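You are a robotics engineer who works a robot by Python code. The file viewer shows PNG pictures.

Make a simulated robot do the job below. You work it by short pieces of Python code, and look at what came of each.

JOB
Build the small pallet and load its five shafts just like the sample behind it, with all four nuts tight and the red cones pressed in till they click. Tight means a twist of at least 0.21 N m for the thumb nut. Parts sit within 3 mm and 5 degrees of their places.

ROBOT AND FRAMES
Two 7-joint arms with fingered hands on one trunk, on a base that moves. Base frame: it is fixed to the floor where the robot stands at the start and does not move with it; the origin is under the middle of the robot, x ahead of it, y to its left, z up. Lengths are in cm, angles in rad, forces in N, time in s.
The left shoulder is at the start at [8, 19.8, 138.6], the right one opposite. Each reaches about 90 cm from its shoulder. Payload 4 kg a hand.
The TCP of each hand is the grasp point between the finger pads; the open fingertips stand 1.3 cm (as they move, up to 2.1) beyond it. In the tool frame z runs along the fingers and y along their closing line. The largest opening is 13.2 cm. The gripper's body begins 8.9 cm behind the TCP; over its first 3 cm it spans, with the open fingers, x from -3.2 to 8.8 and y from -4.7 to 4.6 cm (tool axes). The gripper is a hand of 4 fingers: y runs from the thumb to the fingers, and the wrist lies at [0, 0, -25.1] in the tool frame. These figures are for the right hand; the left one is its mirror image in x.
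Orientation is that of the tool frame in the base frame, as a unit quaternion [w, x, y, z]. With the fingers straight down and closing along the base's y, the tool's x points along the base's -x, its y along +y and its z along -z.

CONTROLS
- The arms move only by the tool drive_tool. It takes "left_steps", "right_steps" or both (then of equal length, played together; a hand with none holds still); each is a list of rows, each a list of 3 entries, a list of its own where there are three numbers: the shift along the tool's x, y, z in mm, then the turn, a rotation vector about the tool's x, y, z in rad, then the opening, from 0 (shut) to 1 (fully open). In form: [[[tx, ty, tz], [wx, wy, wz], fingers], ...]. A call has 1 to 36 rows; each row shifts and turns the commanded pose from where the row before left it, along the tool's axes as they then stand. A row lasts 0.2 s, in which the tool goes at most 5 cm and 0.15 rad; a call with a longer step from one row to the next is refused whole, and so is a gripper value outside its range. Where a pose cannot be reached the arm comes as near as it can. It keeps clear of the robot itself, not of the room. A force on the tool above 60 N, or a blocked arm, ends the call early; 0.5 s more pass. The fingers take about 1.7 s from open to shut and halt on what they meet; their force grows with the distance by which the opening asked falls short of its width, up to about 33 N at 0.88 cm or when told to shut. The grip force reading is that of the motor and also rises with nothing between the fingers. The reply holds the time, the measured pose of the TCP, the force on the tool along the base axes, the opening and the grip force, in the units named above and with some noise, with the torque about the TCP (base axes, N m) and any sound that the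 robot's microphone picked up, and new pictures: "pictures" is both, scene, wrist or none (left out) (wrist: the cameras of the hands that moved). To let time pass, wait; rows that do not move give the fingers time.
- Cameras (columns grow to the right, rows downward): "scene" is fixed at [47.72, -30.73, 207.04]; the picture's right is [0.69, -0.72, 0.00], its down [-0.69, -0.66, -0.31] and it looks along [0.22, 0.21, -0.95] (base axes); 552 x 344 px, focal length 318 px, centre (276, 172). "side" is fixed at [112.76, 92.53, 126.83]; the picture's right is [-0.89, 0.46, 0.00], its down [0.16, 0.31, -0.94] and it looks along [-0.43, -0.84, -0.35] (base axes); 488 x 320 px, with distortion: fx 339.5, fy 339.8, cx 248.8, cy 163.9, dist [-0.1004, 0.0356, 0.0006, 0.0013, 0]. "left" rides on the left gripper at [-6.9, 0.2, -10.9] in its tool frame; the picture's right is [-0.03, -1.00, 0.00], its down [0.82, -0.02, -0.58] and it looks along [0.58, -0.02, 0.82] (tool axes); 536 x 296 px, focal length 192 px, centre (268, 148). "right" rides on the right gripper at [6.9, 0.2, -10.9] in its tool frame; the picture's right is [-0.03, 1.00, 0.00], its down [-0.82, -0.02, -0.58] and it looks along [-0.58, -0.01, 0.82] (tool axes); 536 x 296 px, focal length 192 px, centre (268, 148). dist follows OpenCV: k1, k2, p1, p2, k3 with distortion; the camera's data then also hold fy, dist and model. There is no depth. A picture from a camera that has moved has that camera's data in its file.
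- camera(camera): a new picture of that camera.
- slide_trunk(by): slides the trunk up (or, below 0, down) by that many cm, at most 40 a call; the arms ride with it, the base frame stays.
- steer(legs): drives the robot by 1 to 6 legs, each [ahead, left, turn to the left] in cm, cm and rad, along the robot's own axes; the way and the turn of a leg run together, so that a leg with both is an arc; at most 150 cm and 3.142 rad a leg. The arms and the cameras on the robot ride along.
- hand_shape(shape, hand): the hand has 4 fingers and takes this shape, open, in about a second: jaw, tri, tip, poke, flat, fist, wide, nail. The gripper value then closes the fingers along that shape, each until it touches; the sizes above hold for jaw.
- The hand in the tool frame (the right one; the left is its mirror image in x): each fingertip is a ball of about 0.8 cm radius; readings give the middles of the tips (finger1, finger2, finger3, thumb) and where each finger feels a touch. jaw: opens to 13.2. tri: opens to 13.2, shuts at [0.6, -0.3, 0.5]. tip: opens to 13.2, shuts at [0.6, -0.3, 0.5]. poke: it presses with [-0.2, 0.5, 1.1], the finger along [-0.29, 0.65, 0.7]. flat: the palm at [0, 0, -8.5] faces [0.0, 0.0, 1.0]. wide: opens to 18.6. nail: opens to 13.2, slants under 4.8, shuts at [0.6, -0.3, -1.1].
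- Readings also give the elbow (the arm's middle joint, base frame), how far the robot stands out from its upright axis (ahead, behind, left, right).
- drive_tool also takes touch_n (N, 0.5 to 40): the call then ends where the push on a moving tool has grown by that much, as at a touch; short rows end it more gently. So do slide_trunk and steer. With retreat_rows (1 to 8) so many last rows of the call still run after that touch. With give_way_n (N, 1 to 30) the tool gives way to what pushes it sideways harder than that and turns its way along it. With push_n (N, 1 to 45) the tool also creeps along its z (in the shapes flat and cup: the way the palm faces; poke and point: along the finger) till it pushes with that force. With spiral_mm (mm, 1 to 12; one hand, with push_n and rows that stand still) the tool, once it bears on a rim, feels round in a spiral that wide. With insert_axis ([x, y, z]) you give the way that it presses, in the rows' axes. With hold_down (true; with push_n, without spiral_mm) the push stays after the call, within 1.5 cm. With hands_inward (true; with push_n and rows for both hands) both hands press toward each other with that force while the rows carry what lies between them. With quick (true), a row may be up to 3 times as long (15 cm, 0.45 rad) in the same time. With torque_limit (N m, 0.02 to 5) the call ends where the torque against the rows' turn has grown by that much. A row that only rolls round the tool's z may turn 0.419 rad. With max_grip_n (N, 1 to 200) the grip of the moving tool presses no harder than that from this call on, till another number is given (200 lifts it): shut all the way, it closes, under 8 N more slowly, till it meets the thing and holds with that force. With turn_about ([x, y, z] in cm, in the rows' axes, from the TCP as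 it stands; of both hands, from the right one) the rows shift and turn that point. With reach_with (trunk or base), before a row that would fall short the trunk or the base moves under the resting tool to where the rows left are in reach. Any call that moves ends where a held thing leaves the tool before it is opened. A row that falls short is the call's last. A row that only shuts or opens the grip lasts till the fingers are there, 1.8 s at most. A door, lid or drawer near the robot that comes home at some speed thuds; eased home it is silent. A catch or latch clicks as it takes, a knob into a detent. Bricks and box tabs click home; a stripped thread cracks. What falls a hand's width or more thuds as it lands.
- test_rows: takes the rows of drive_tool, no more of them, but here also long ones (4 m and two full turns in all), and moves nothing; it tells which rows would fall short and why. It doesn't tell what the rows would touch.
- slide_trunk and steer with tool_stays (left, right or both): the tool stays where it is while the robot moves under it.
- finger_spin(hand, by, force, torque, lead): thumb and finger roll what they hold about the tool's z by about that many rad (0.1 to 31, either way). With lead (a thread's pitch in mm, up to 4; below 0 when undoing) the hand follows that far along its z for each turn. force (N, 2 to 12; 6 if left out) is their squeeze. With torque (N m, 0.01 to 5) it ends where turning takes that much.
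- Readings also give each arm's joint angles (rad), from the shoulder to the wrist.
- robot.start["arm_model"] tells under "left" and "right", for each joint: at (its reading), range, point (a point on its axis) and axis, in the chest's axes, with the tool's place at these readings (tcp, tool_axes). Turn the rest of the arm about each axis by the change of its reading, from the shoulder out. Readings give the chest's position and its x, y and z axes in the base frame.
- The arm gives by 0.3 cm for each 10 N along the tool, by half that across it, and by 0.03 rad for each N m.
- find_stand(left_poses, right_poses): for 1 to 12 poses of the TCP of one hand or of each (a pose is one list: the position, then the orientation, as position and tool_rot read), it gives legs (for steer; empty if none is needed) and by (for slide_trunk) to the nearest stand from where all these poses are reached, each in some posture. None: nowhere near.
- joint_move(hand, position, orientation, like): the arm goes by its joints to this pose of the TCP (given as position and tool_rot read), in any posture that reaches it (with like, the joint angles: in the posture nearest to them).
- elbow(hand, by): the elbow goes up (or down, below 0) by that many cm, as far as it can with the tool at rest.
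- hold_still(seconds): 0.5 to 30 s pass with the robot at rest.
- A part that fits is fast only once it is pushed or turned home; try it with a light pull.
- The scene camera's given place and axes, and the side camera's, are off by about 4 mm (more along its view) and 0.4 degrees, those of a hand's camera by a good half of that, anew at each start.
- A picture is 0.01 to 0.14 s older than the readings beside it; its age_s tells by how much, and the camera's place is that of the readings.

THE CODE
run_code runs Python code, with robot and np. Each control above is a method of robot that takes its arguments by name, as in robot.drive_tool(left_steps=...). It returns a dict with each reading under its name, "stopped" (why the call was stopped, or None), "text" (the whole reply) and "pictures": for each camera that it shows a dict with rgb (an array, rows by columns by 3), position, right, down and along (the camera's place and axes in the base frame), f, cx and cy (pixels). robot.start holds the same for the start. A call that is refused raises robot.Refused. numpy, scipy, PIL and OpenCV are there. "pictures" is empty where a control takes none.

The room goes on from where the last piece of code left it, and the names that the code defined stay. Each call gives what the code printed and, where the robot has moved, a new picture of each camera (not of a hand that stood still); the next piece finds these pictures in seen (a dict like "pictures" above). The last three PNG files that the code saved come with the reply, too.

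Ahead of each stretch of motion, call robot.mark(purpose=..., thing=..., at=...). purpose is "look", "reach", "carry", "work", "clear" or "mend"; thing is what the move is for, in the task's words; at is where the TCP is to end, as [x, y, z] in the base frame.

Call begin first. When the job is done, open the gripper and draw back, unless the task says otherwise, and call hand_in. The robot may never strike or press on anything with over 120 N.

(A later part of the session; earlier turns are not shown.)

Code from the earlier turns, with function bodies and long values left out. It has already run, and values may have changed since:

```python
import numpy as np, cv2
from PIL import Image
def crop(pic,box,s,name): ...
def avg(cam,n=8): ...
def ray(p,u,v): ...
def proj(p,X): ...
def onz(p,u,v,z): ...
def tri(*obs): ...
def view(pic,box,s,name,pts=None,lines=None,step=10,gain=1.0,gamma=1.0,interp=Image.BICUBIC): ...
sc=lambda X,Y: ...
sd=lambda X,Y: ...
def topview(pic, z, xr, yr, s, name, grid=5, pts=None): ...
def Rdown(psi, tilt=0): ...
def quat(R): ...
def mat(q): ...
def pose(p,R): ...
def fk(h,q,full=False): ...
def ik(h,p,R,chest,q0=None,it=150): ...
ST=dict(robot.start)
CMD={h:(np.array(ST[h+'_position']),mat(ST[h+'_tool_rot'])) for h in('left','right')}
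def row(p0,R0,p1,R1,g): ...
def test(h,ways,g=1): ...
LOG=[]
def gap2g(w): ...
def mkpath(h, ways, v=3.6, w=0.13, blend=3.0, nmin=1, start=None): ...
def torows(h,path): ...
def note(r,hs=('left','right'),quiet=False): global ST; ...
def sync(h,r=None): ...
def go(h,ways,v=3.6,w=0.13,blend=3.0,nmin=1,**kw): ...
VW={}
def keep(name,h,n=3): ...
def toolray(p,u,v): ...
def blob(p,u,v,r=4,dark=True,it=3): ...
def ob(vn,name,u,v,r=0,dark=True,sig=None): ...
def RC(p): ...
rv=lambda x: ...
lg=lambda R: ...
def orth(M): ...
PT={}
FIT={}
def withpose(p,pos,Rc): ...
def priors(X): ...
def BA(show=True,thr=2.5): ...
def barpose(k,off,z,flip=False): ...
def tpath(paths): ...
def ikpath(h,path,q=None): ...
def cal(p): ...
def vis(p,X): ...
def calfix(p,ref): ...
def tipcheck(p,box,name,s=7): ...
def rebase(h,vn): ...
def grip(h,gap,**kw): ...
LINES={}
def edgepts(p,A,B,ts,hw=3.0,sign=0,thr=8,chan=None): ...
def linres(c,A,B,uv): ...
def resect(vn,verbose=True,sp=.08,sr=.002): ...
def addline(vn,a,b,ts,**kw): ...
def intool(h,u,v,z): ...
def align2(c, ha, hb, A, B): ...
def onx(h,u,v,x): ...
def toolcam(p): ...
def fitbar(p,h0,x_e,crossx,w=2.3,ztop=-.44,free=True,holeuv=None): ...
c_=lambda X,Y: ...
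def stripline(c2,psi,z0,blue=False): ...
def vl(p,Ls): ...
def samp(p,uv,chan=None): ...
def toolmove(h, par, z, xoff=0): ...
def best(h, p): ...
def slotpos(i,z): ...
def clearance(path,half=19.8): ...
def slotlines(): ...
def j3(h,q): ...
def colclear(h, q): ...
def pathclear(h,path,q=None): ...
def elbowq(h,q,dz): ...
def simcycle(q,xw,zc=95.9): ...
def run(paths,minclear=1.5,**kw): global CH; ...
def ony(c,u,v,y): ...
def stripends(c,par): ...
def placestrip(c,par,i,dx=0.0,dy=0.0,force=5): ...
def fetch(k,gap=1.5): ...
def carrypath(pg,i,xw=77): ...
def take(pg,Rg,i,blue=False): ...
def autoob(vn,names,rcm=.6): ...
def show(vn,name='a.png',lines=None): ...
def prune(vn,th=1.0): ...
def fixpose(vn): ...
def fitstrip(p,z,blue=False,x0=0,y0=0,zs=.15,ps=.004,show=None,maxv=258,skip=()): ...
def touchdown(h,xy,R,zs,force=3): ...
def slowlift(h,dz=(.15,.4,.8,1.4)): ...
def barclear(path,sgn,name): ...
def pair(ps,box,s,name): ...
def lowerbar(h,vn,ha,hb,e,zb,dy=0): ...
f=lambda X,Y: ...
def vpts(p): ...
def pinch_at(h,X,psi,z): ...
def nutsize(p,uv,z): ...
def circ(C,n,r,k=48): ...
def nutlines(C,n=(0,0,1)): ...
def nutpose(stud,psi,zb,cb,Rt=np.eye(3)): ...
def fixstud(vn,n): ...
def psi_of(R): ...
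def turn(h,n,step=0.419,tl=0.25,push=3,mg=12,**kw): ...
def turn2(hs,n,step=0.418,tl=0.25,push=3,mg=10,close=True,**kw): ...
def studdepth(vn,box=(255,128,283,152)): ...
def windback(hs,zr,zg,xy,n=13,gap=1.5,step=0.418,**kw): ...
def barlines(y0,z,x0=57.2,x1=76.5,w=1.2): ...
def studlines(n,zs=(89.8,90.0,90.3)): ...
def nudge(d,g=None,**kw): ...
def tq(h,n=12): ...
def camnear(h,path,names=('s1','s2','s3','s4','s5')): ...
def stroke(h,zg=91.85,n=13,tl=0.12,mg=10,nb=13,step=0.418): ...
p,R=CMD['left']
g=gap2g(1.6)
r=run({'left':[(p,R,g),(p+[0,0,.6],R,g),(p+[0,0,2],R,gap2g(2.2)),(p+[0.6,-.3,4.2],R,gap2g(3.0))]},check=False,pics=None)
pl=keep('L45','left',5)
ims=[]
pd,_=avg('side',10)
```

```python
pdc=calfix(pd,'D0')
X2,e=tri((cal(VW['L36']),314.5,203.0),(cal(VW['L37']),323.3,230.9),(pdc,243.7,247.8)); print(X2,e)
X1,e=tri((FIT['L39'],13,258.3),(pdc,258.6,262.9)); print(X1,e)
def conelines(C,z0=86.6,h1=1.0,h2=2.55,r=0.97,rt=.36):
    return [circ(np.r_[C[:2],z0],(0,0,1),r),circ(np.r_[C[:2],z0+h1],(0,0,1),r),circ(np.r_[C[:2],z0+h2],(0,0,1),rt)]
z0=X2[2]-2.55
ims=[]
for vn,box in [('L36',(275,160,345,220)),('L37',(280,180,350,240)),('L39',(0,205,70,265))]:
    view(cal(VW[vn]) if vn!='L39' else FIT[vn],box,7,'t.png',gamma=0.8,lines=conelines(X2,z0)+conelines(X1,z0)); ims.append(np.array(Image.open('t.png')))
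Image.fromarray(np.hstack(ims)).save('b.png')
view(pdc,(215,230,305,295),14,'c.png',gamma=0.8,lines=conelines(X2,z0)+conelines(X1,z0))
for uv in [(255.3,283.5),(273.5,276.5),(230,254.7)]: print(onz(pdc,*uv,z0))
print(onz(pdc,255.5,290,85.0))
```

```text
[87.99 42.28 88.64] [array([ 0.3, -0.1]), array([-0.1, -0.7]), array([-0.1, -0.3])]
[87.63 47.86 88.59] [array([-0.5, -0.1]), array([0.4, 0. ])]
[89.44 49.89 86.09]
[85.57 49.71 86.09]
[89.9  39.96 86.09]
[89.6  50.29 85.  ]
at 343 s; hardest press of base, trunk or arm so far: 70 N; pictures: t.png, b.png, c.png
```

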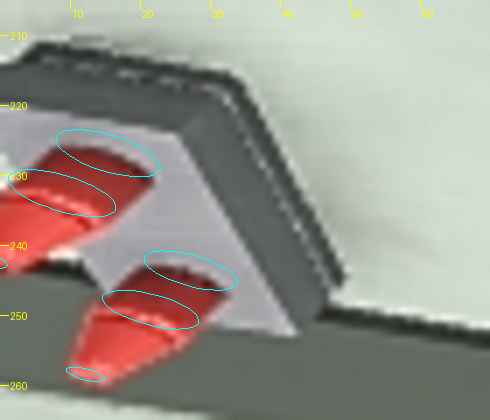

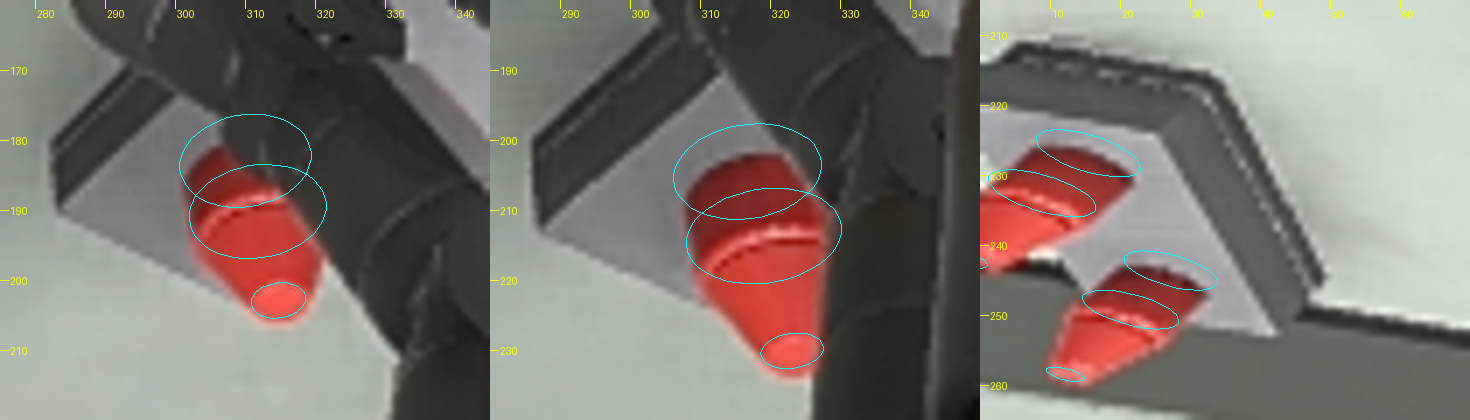

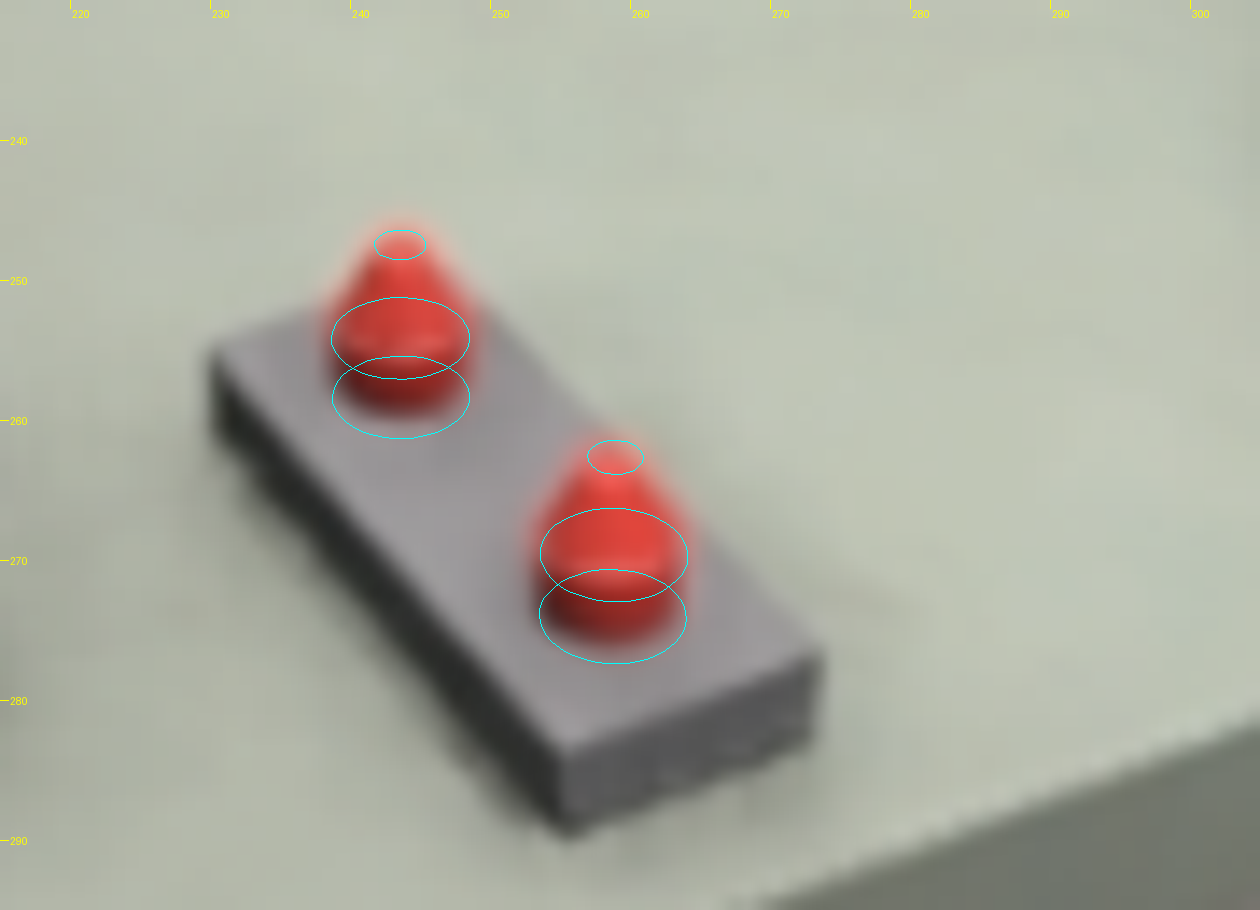

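```python
PT['c2']=np.array([87.99,42.28,88.7]); PT['c1']=np.array([87.66,47.88,88.7])
def conelines(C,z0=86.5,h1=1.15,h2=2.2,r=0.9,rt=.4):
    return [circ(np.r_[C[:2],z0],(0,0,1),r),circ(np.r_[C[:2],z0+h1],(0,0,1),r),circ(np.r_[C[:2],z0+h2],(0,0,1),rt)]
print(sorted(set(tuple(np.round(q['robot x, y, heading'][:2])) for q in LOG)))
for bx,by in [(40.5,-13.6),(41.5,-13.6),(42.5,-13.6)]:
    ch=np.array([bx,by,138.8]); out=[]
    for h,P,psi in [('right',(105.4,-39,86.6),np.pi/2),('right',(105.4,-39,94),np.pi/2),('right',(104,-41,101),np.pi/2),('right',(75.12,-31.45,91.8),1.5),('left',(87.66,46.1,88),np.pi/2),('left',(87.66,46.1,94),np.pi/2),('left',(68.7,5.69,91.5),np.pi),('left',(68.6,-31.43,91.5),np.pi)]:
        q,e,pts=ik(h,P,Rdown(psi),ch); out.append((round(e,3),round(colclear(h,q),1)))
    print(bx,out)
ps,_=avg('scene',8); psc=calfix(ps,'S0')
view(psc,(355,135,425,215),14,'a.png',lines=nutlines((105.4,-39,85.0))+[[(95.4,-35.8,92.6),(120,-35.8,92.6)],[(95.4,-35.8,85),(120,-35.8,85)]])
```

```text
[(np.float64(-0.0), np.float64(0.0)), (np.float64(31.0), np.float64(-14.0)), (np.float64(31.0), np.float64(-8.0)), (np.float64(38.0), np.float64(-8.0))]
40.5 [(np.float64(0.0), np.float64(22.8)), (np.float64(0.0), np.float64(20.7)), (np.float64(0.0), np.float64(19.4)), (np.float64(0.0), np.float64(2.9)), (np.float64(0.0), np.float64(20.3)), (np.float64(0.0), np.float64(19.3)), (np.float64(0.0), np.float64(3.4)), (np.float64(0.0), np.float64(12.5))]
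41.5 [(np.float64(0.0), np.float64(21.4)), (np.float64(0.0), np.float64(19.6)), (np.float64(0.0), np.float64(18.4)), (np.float64(0.0), np.float64(2.9)), (np.float64(0.0), np.float64(19.5)), (np.float64(0.0), np.float64(18.6)), (np.float64(0.0), np.float64(3.1)), (np.float64(0.0), np.float64(12.5))]
42.5 [(np.float64(0.0), np.float64(20.2)), (np.float64(0.0), np.float64(18.6)), (np.float64(0.0), np.float64(17.5)), (np.float64(0.0), np.float64(3.0)), (np.float64(0.0), np.float64(18.8)), (np.float64(0.0), np.float64(17.9)), (np.float64(0.0), np.float64(2.9)), (np.float64(0.0), np.float64(12.5))]
at 343 s; hardest press of base, trunk or arm so far: 70 N; pictures: a.png
```

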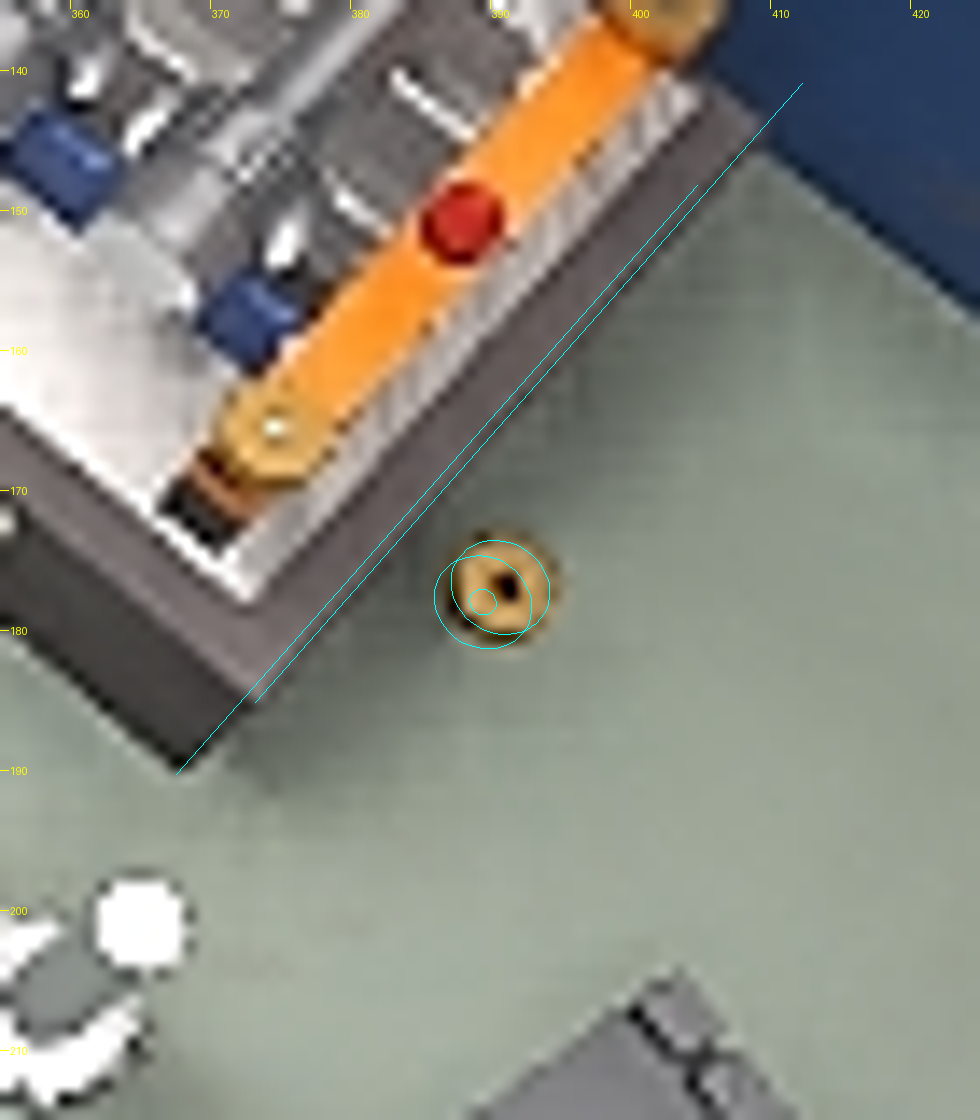

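```python
PT['n4']=np.array([105.55,-39.1,86.45])
robot.mark(purpose='reach',thing='last thumb nut beside the sample',at=[105.55,-39.1,86.6])
r=robot.steer(legs=[[10.5,0,0]]); note(r,quiet=True); sync('left'); sync('right')
print(r['stopped'],r['robot x, y, heading'],r['chest position'],r['left_position'],r['right_position'],psi_of(CMD['left'][1]),psi_of(CMD['right'][1]))
CH=np.array(ST['chest position'])
ways=[((76,-33,101.0),Rdown(0.6),gap2g(2.6)),((90,-41,102.0),Rdown(1.2)),((105.55,-41.2,98.5),Rdown(np.pi/2)),((105.55,-40.3,93.5),Rdown(np.pi/2),gap2g(2.0))]
path=mkpath('right',ways,v=3.6,w=0.14); print(len(path),pathclear('right',path)); print(tpath({'right':path})); print(camnear('right',path)); print(np.round([p[0] for p in path],1))
```

```text
None [41.42, -13.5, 0.003] [42.03, -13.64, 140.45] [70.08, 5.26, 95.78] [69.34, -31.17, 95.93] -2.5676904175818565 0.12808125784097132
16 (np.float64(0.6), 5, np.float64(0.0001), array([ 0.12,  0.58,  0.44,  0.6 ,  2.49,  1.98, -0.78]), np.float64(110.4))
every row is in reach
[10.1  8.6  7.1  5.7  3.7  1.  -1.3 -1.3  0.9  3.2  5.2  7.9 10.7 12.2 12.2 12.1]
[[ 69.9 -31.3  96.3]
 [ 71.5 -31.8  97.6]
 [ 73.4 -32.3  99. ]
 [ 75.4 -32.9 100.4]
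 [ 77.9 -34.1 101.1]
 [ 80.9 -35.8 101.3]
 [ 83.9 -37.5 101.6]
 [ 86.8 -39.2 101.8]
 [ 90.  -40.6 101.8]
 [ 93.2 -41.  101.3]
 [ 96.5 -41.1 100.5]
 [100.  -41.1  99.8]
 [103.3 -41.2  99. ]
 [105.3 -40.9  97.2]
 [105.6 -40.5  94.5]
 [105.6 -40.3  93.5]]
at 345 s; hardest press of base, trunk or arm so far: 70 N; pictures: scene, right, left, side
```

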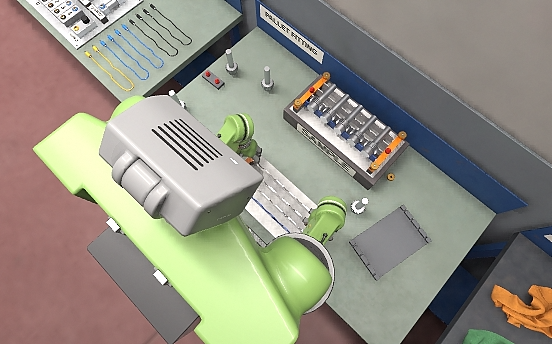

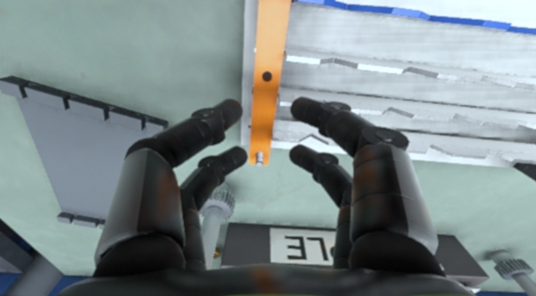

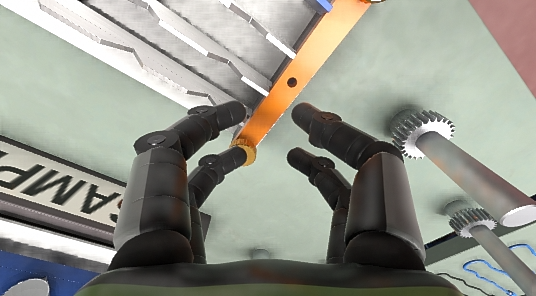

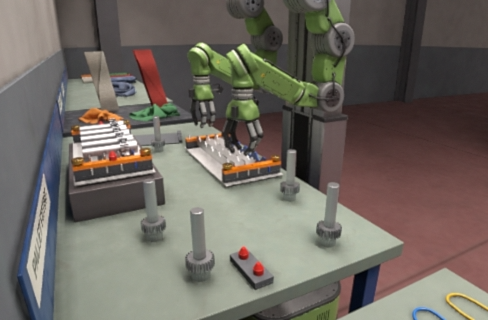

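```python
ways=[((78,-31.2,102.3),Rdown(0.6),gap2g(2.6)),((87,-31.8,102.8),Rdown(1.0)),((97,-41,102.5),Rdown(1.4)),((105.3,-41.2,99),Rdown(np.pi/2)),((105.5,-40.3,93.0),Rdown(np.pi/2),gap2g(2.0))]
path=mkpath('right',ways,v=3.6,w=0.14); print(len(path),pathclear('right',path)); print(tpath({'right':path})); print(np.round([p[0] for p in path],1))
if pathclear('right',path)[0]>1.8 and 'every row' in tpath({'right':path}):
    r=run({'right':path},pics=None)
    p=keep('R42','right',6); c=cal(p)
    view(c,(0,0,536,296),2.7,'a.png',step=20,lines=nutlines(np.r_[PT['n4'][:2],85.0])+[[(95.4,-35.8,92.6),(115,-35.8,92.6)],[(95.4,-35.8,85),(115,-35.8,85)]])
    view(c,(203,50,333,150),9,'b.png',gamma=0.7,lines=nutlines(np.r_[PT['n4'][:2],85.0]))
```

```text
16 (np.float64(2.7), 5, np.float64(0.0001), array([ 0.12,  0.58,  0.46,  0.56,  2.51,  1.95, -0.76]), np.float64(110.5))
every row is in reach
[[ 70.1 -31.2  96.5]
 [ 72.3 -31.2  98.1]
 [ 74.9 -31.2 100. ]
 [ 77.4 -31.2 101.7]
 [ 80.4 -31.4 102.4]
 [ 83.5 -31.6 102.6]
 [ 86.6 -32.1 102.7]
 [ 89.3 -33.9 102.7]
 [ 91.9 -36.3 102.7]
 [ 94.6 -38.8 102.6]
 [ 97.3 -40.6 102.2]
 [100.5 -41.1 101. ]
 [103.6 -41.1  99.6]
 [105.3 -40.9  97. ]
 [105.5 -40.5  94.1]
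 [105.5 -40.3  93. ]]
right t 348.5 p [105.39 -40.18  93.21] dcmd [-0.11  0.12  0.21] drot(mrad) [ 3. -0.  3.] F [-0.8, 0.7, -0.4] T [0.01, 0.02, 0.01] gap 1.99 grip 0.1
{"right joints allow a turn about the tool's z of": [3.84, -2.269], 'hardest press of base, trunk or arm so far': '70 N', 'stops so far': 1}
R42 cam in tool [  7.02   0.12 -10.95] [[-0.0281, 0.9996, -0.0021], [-0.8157, -0.0242, -0.578], [-0.5778, -0.0145, 0.816]]
at 348 s; hardest press of base, trunk or arm so far: 70 N; pictures: scene, right, side, a.png, b.png
```

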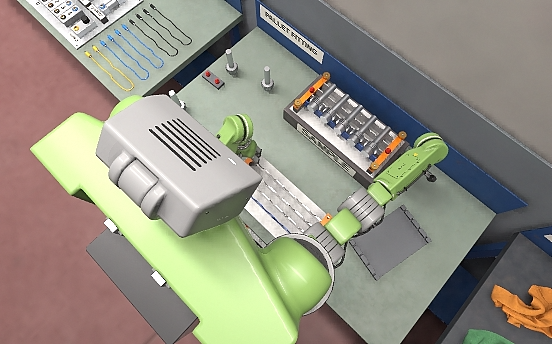

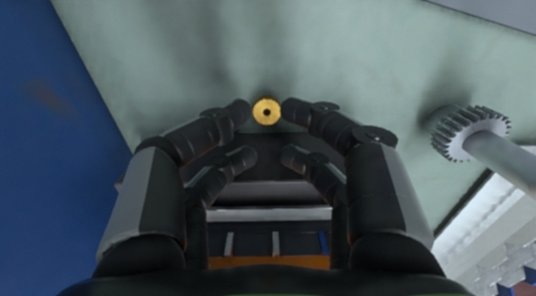

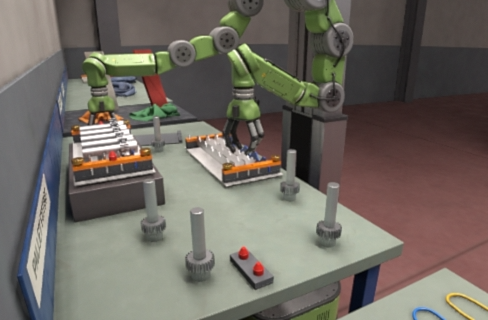

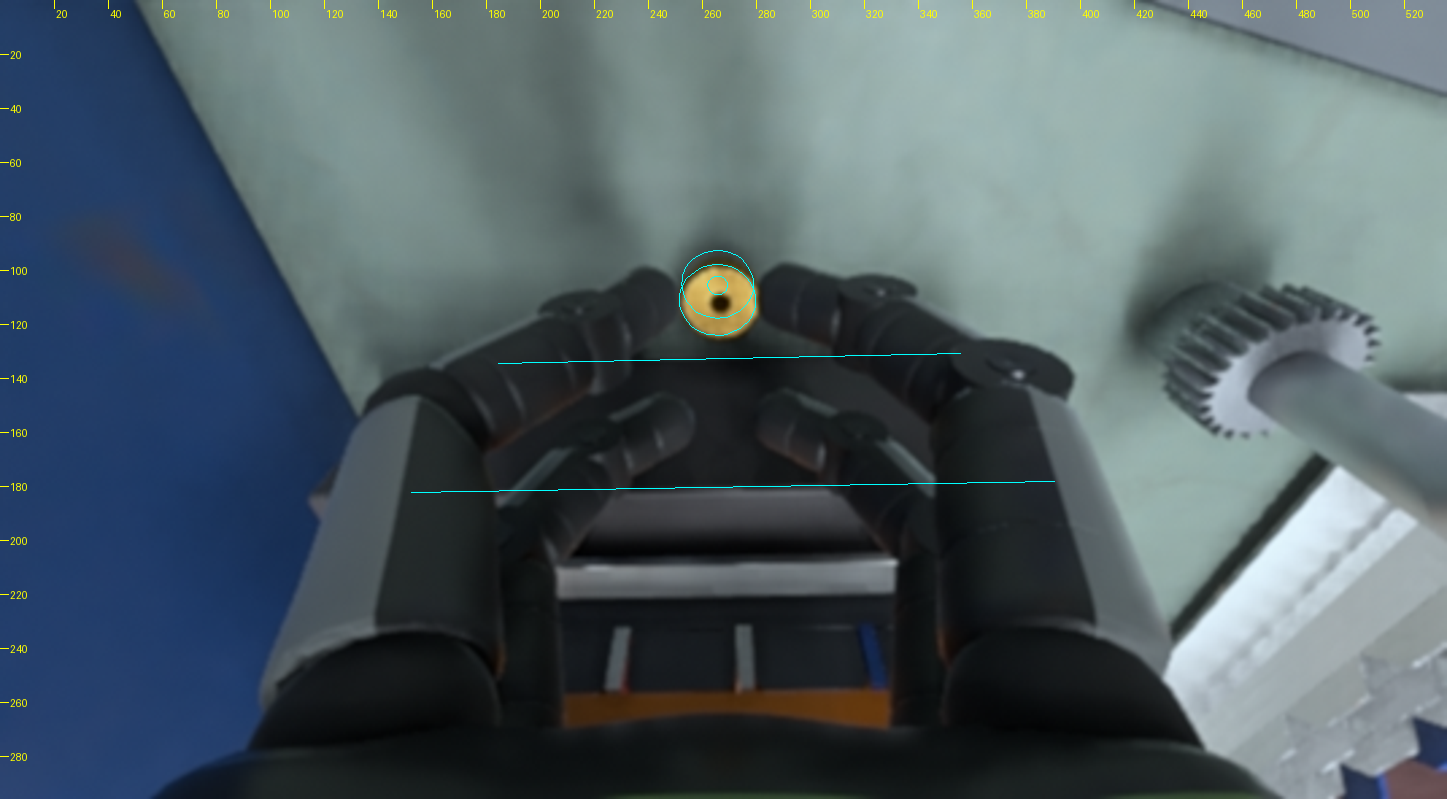

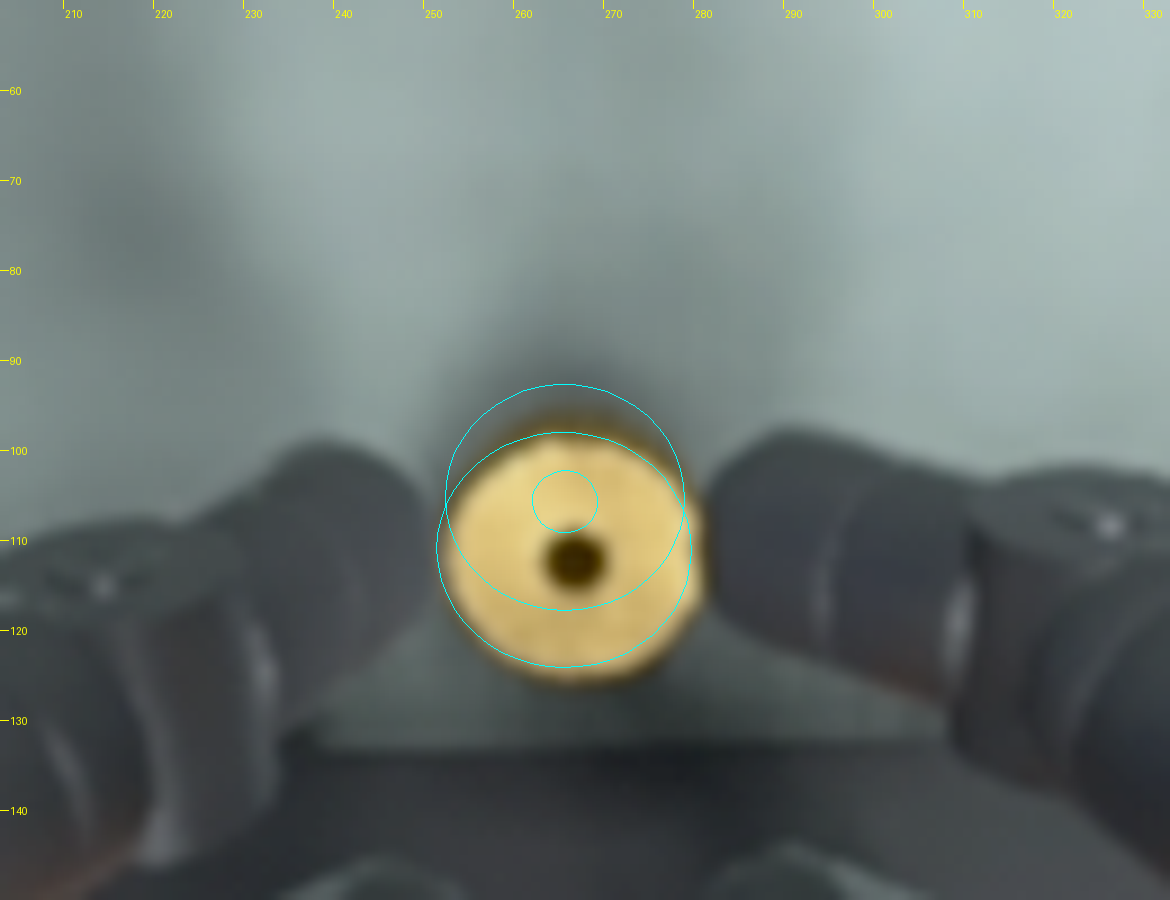

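```python
N4=onz(c,266.8,112.3,86.48); print(N4,onz(c,268,133,85.0),ony(c,268,180.6,-35.75))
p0,R0=CMD['right']; d=N4-p['tcp']; tgt=p0+[d[0],d[1]-0.08,0]; zo=p['tcp'][2]-p0[2]; print(tgt,zo)
path=[(np.r_[tgt[:2]+[0,dy],z-zo],R0,gap2g(1.9)) for z,dy in [(92.3,-.6),(91,-.3),(89.7,-.2),(88.4,-.1),(87.5,0),(86.95,0),(86.65,0)]]
r=run({'right':path},check=False,pics=None,touch_n=5)
p=keep('R43','right',5); c=cal(p); print(r.get('right_touch'))
view(c,(203,90,333,180),9,'b.png',gamma=0.6,lines=nutlines(np.r_[p['tcp'][:2],85.0]))
view(c,(0,0,536,296),2.7,'a.png',step=20,gamma=0.7)
```

```text
[105.44 -39.04  86.48] [105.4  -35.79  85.  ] [105.41 -35.75  92.57]
[105.55 -39.24  93.  ] 0.20999999999999375
right t 351.7 p [105.37 -39.04  86.42] dcmd [-0.18  0.2  -0.02] drot(mrad) [ 3. -0.  0.] F [-0.4, -0.4, 0.8] T [0.04, -0.02, 0.02] gap 1.99 grip 0.0
{"right joints allow a turn about the tool's z of": [3.665, -2.443], 'hardest press of base, trunk or arm so far': '70 N', 'stops so far': 1}
R43 cam in tool [  7.08   0.15 -10.97] [[-0.0246, 0.9997, 0.0012], [-0.8154, -0.0193, -0.5786], [-0.5785, -0.0152, 0.8155]]
None
at 352 s; hardest press of base, trunk or arm so far: 70 N; pictures: scene, right, side, b.png, a.png
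```

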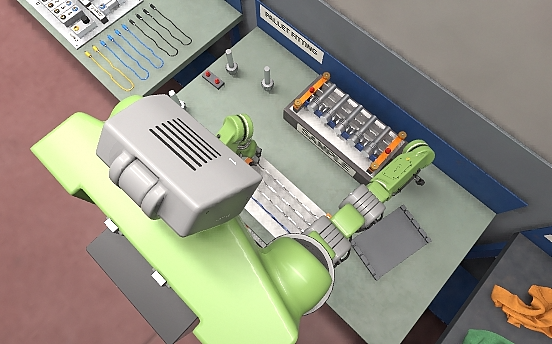

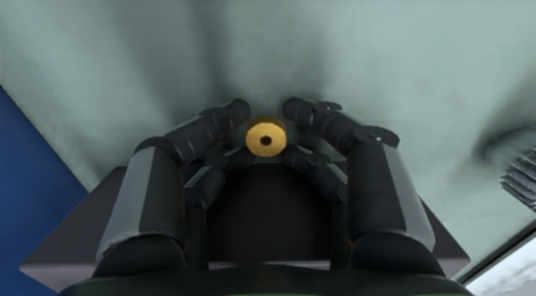

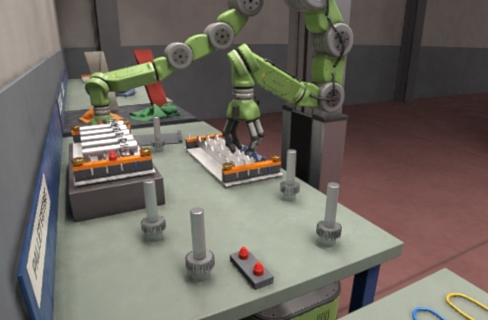

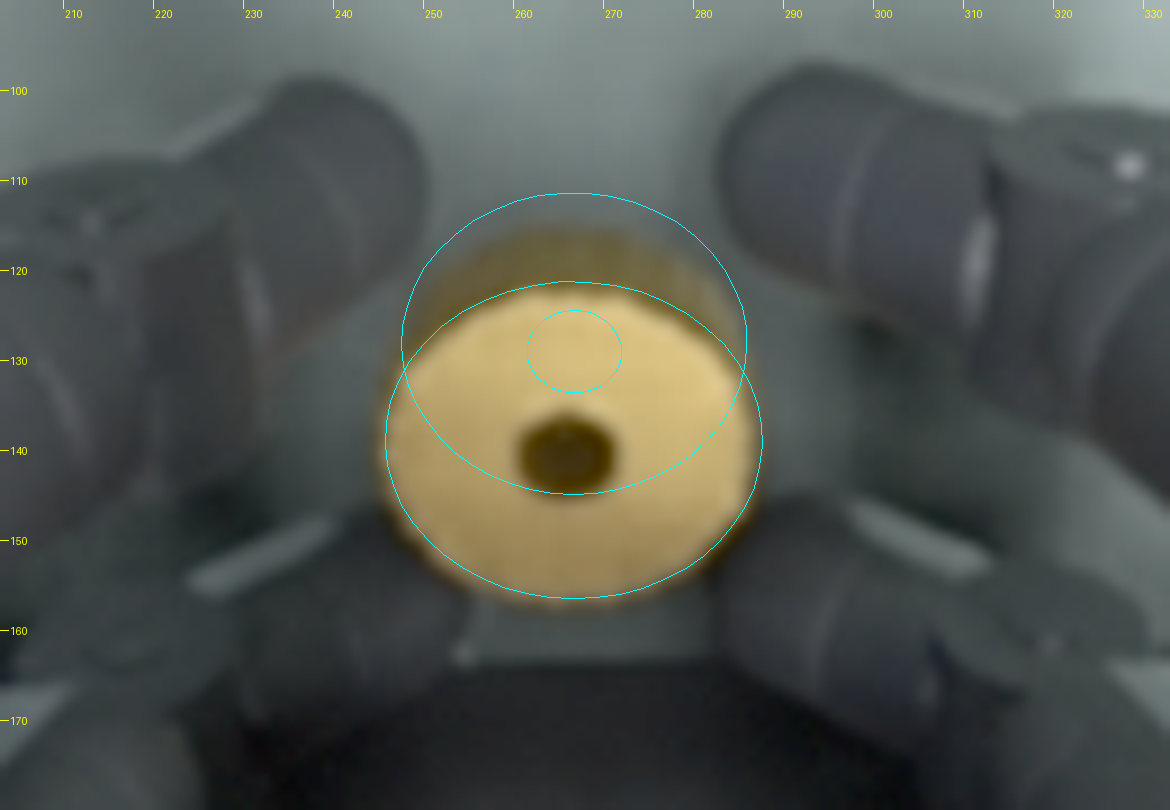

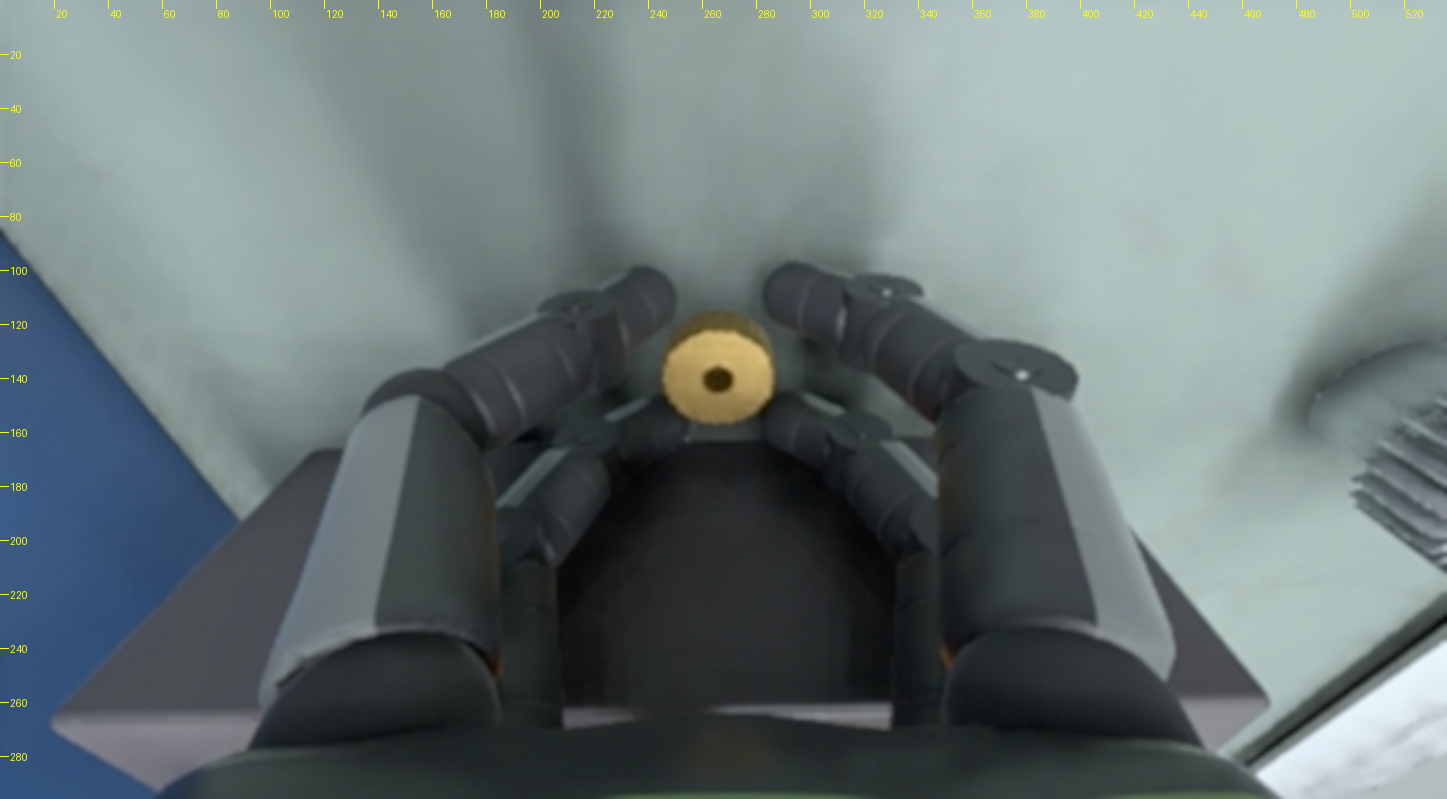

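```python
r=grip('right',0,max_grip_n=4); print(r['right_fingertips'],r.get('right_touch'))
p=keep('R44','right',4); c=cal(p)
view(c,(203,90,333,180),9,'b.png',gamma=0.6,lines=nutlines(np.r_[p['tcp'][:2],85.0]))
tBR=PT['tBR']; p0,R0=CMD['right']
path=[(p0+[0,dy,dz],R0,0.0) for dy,dz in [(0,.15),(-.03,.4),(-.1,.8),(-.25,1.5)]]
ways=[((105.5,-41.0,93),R0),((104.5,-41.3,100),Rdown(1.7)),((96,-40,102.7),Rdown(2.0)),((87,-31.5,102.9),Rdown(2.5)),((77.5,-31.0,102),Rdown(2.95)),((tBR[0]+.1,tBR[1],96.5),Rdown(np.pi)),((tBR[0],tBR[1]-.1,93.75),Rdown(np.pi))]
path+=mkpath('right',ways,v=3.2,w=0.14,blend=2.0,start=(path[-1][0],path[-1][1]))
print(len(path),pathclear('right',path)); print(tpath({'right':path})); print(np.round([q[0] for q in path],1))
```

```text
right t 352.8 p [105.37 -39.06  86.45] dcmd [-0.18  0.18  0.01] drot(mrad) [ 3. -0.  0.] F [0.2, -0.1, 0.0] T [0.0, 0.0, 0.01] gap 0.02 grip 3.4
{'left_mean force': [-0.26, -0.21, 0.18], 'right_mean force': [-0.09, -0.14, 0.06], 'right_touch': [[1.38, 0.41, 0.6], [-1.27, 0.72, 0.53], [-1.37, -0.76, 0.52], [1.4, -0.4, 0.5]], "right joints allow a turn about the tool's z of": [3.665, -2.443], 'hardest press of base, trunk or arm so far': '70 N', 'stops so far': 1}
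[[1.79, 0.81, 0.57], [-1.8, 1.13, 0.58], [-1.77, -1.19, 0.51], [1.9, -0.65, 0.6]] [[1.38, 0.41, 0.6], [-1.27, 0.72, 0.53], [-1.37, -0.76, 0.52], [1.4, -0.4, 0.5]]
R44 cam in tool [  7.07   0.16 -10.97] [[-0.0244, 0.9997, 0.0016], [-0.8155, -0.0189, -0.5784], [-0.5782, -0.0154, 0.8157]]
22 (np.float64(2.7), 15, np.float64(0.0001), array([-0.07, -1.04,  1.39,  1.37,  2.4 ,  2.14, -2.24]), np.float64(117.7))
every row is in reach
[[105.6 -39.2  86.6]
 [105.6 -39.3  86.8]
 [105.6 -39.3  87.2]
 [105.6 -39.5  87.9]
 [105.5 -39.9  89.3]
 [105.5 -40.7  92.3]
 [105.2 -41.1  95.3]
 [104.7 -41.2  98.4]
 [103.1 -41.1 100.4]
 [100.1 -40.6 101.4]
 [ 97.2 -40.2 102.3]
 [ 94.6 -38.7 102.7]
 [ 92.3 -36.6 102.8]
 [ 90.1 -34.4 102.8]
 [ 87.8 -32.3 102.9]
 [ 85.1 -31.4 102.7]
 [ 82.2 -31.2 102.4]
 [ 79.4 -31.1 102.2]
 [ 77.1 -31.1 100.9]
 [ 75.9 -31.3  98.1]
 [ 75.2 -31.5  95.1]
 [ 75.1 -31.5  93.8]]
at 353 s; hardest press of base, trunk or arm so far: 70 N; pictures: scene, right, side, b.png
```

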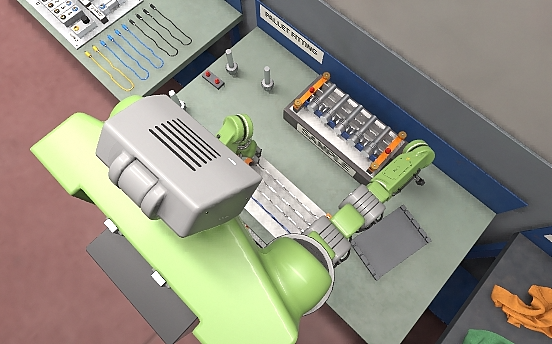

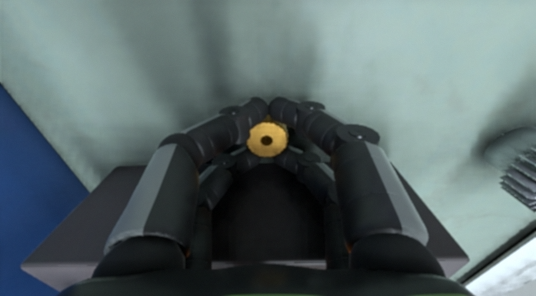

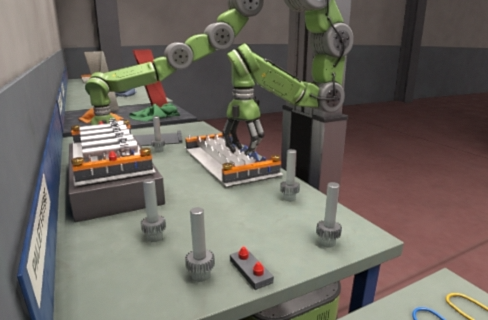

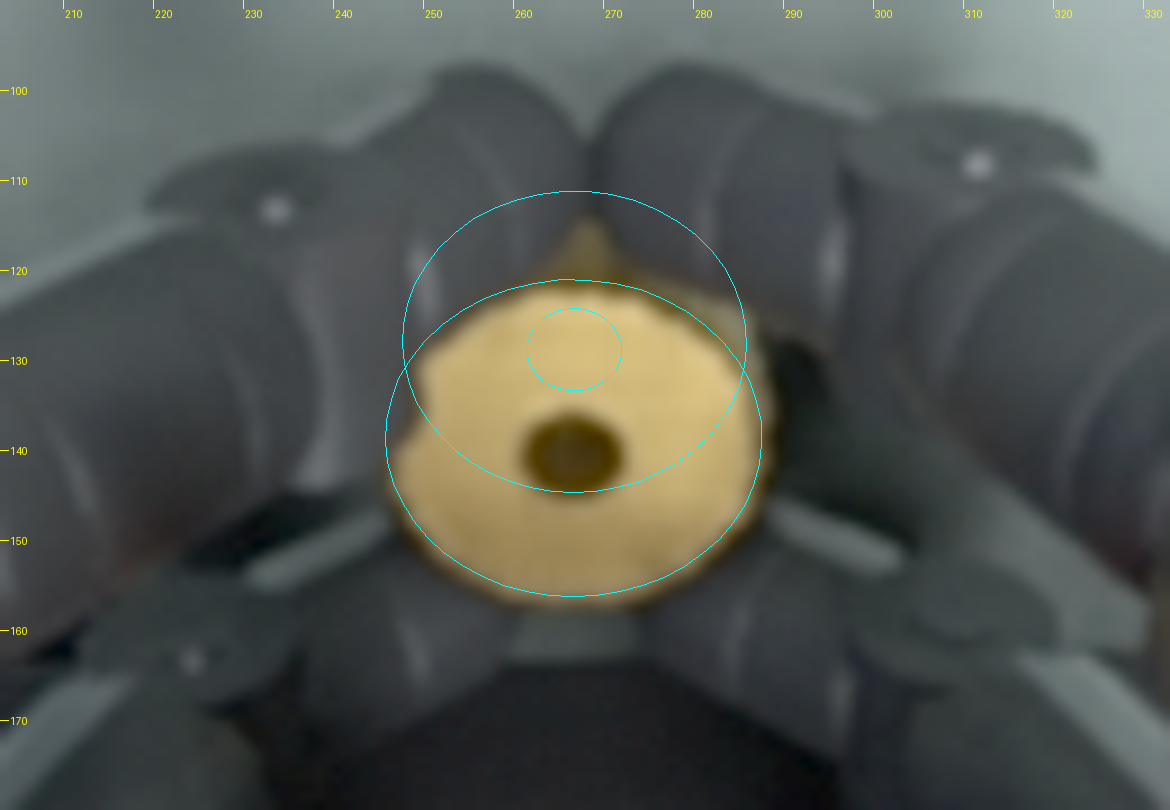

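```python
robot.mark(purpose='carry',thing='thumb nut to the back right stud',at=[75.12,-31.45,93.1])
r=run({'right':path},pics=None)
print(r['right_fingertips'],r.get('right_touch'),colclear('right',np.array(ST['right_joint angles'])))
p=keep('R45','right',5); c=cal(p)
view(c,(0,0,536,296),2.7,'a.png',step=20,pts=[PT['hR'],PT['pBR'],PT['tFR'],PT['tBR']],lines=barlines(-31.44,90.0,56.9,76.8)+[[PT['pBR'],PT['pBR']+[0,22,0]],[PT['pBR'],PT['pFR']]])
view(c,(203,90,333,180),9,'b.png',gamma=0.7,lines=nutlines(p['tcp']+p['R']@np.array([0,0,1.47])))
```

```text
right t 357.7 p [ 74.71 -31.53  93.72] dcmd [-0.41  0.02 -0.03] drot(mrad) [2. 2. 0.] F [0.1, -0.2, -0.9] T [0.0, 0.01, -0.02] gap 0.22 grip 3.9
{'right_touch': [[1.42, 0.37, 0.49], [-1.28, 0.65, 0.53], [-1.25, -0.83, 0.45], [1.37, -0.56, 0.5]], "right joints allow a turn about the tool's z of": [5.76, -0.698], 'hardest press of base, trunk or arm so far': '70 N', 'stops so far': 1}
[[1.82, 0.66, 0.55], [-1.72, 0.8, 0.48], [-1.83, -0.99, 0.54], [1.91, -0.63, 0.4]] [[1.42, 0.37, 0.49], [-1.28, 0.65, 0.53], [-1.25, -0.83, 0.45], [1.37, -0.56, 0.5]] 2.892978528920812
R45 cam in tool [  6.99   0.09 -11.  ] [[-0.0258, 0.9997, -0.0008], [-0.8155, -0.0216, -0.5783], [-0.5782, -0.0142, 0.8159]]
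at 358 s; hardest press of base, trunk or arm so far: 70 N; pictures: scene, right, side, a.png, b.png
```

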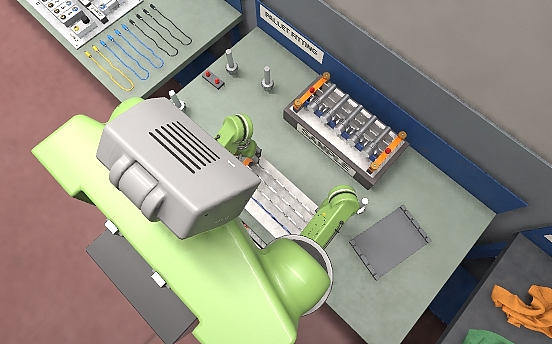

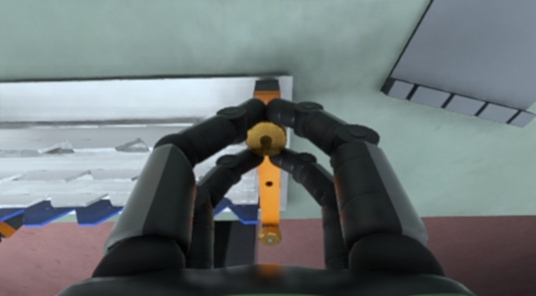

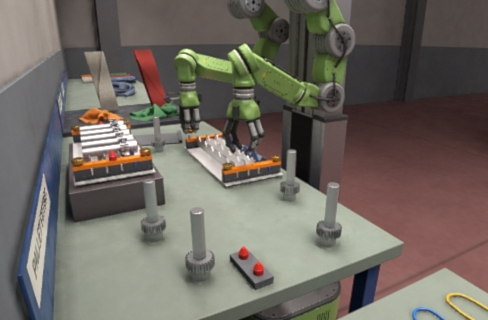

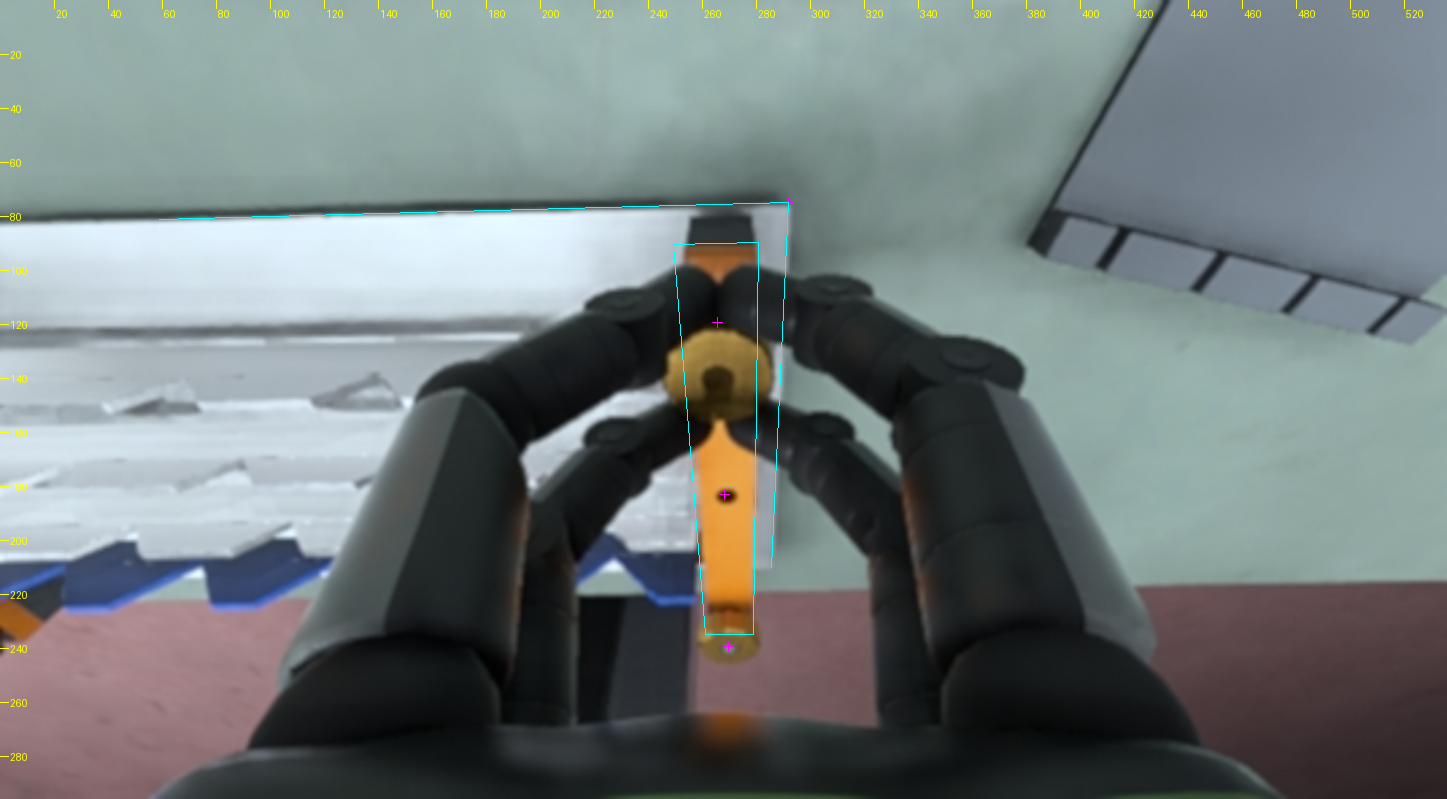

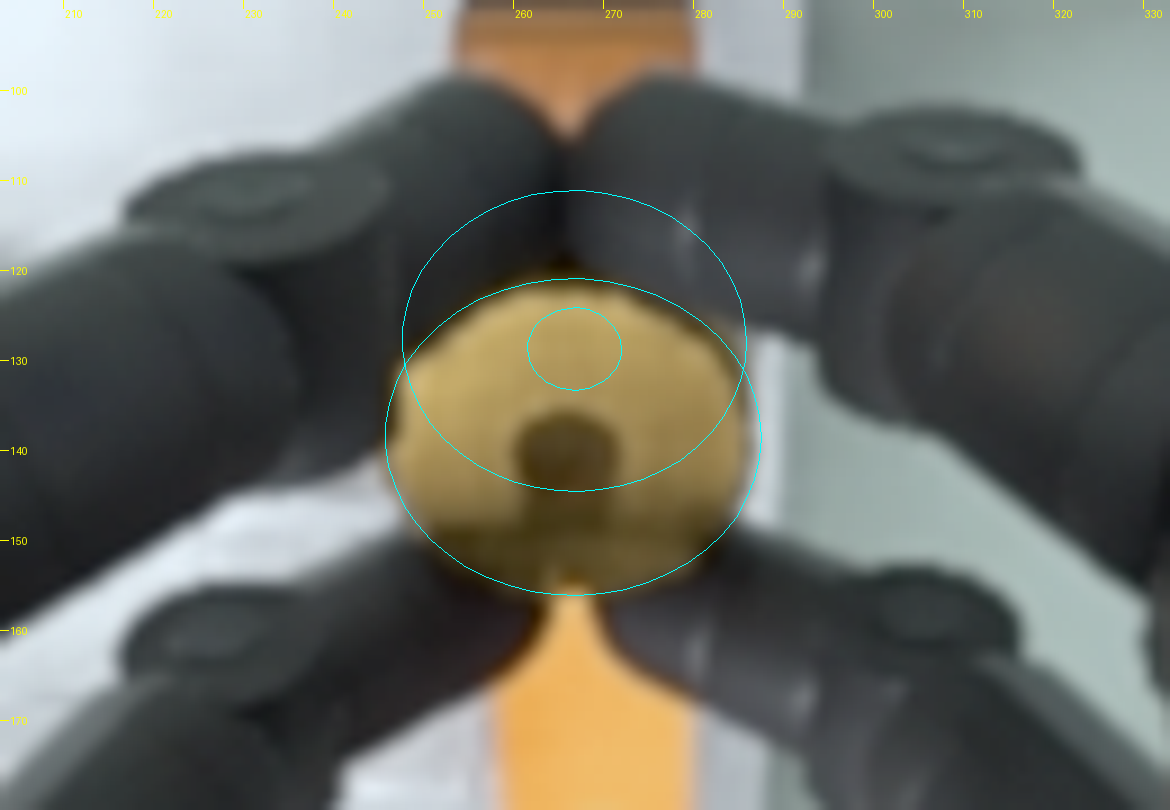

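```python
addline('R45','pBR','pBL',np.linspace(.1,.6,10),hw=3.5)
addline('R45','pBR','pFR',np.r_[.03,.07,.11,.8,.87,.94],hw=3.0)
ob('R45','hR',268.9,183.6,r=4.5)
resect('R45',False); prune('R45'); c=resect('R45'); s=c['R'].T@(PT['tBR']-c['tcp']); cbR=intool('right',265.9,140.4,0.0); cbR[2]=1.47; print('stud in tool',s,'nut',cbR)
d=c['R']@np.r_[(s-cbR)[:2],0]; print(d)
view(c,(225,60,305,140),12,'a.png',pts=[uv for l in LINES['R45'] for uv in l[2]],lines=barlines(-31.44,90.0,56.9,76.8)+[[PT['pBR'],PT['pBR']+[0,22,0]],[PT['pBR'],PT['pFR']]])
```

```text
R45 tcp [ 74.77 -31.45  93.69] fit-read [ 0.06  0.08 -0.03] [-0.3 -0.3  0.2] fit-cmd [-0.35  0.1  -0.06] [1.7 1.7 0.2]
  res [('hR', [-0.1, -0.2])] [('pBRpBL', [-0.3, -0.1, -0.1, 0.1, -0.1, 0.2, 0.1, 0.1, 0.2, 0.3]), ('pBRpFR', [0.0, 0.2, -0.1, 0.2, -0.0, 0.1])]
stud in tool [0.36 0.01 2.15] nut [-0.05 -0.06  1.47]
[ 0.4  -0.06 -0.  ]
at 358 s; hardest press of base, trunk or arm so far: 70 N; pictures: a.png
```

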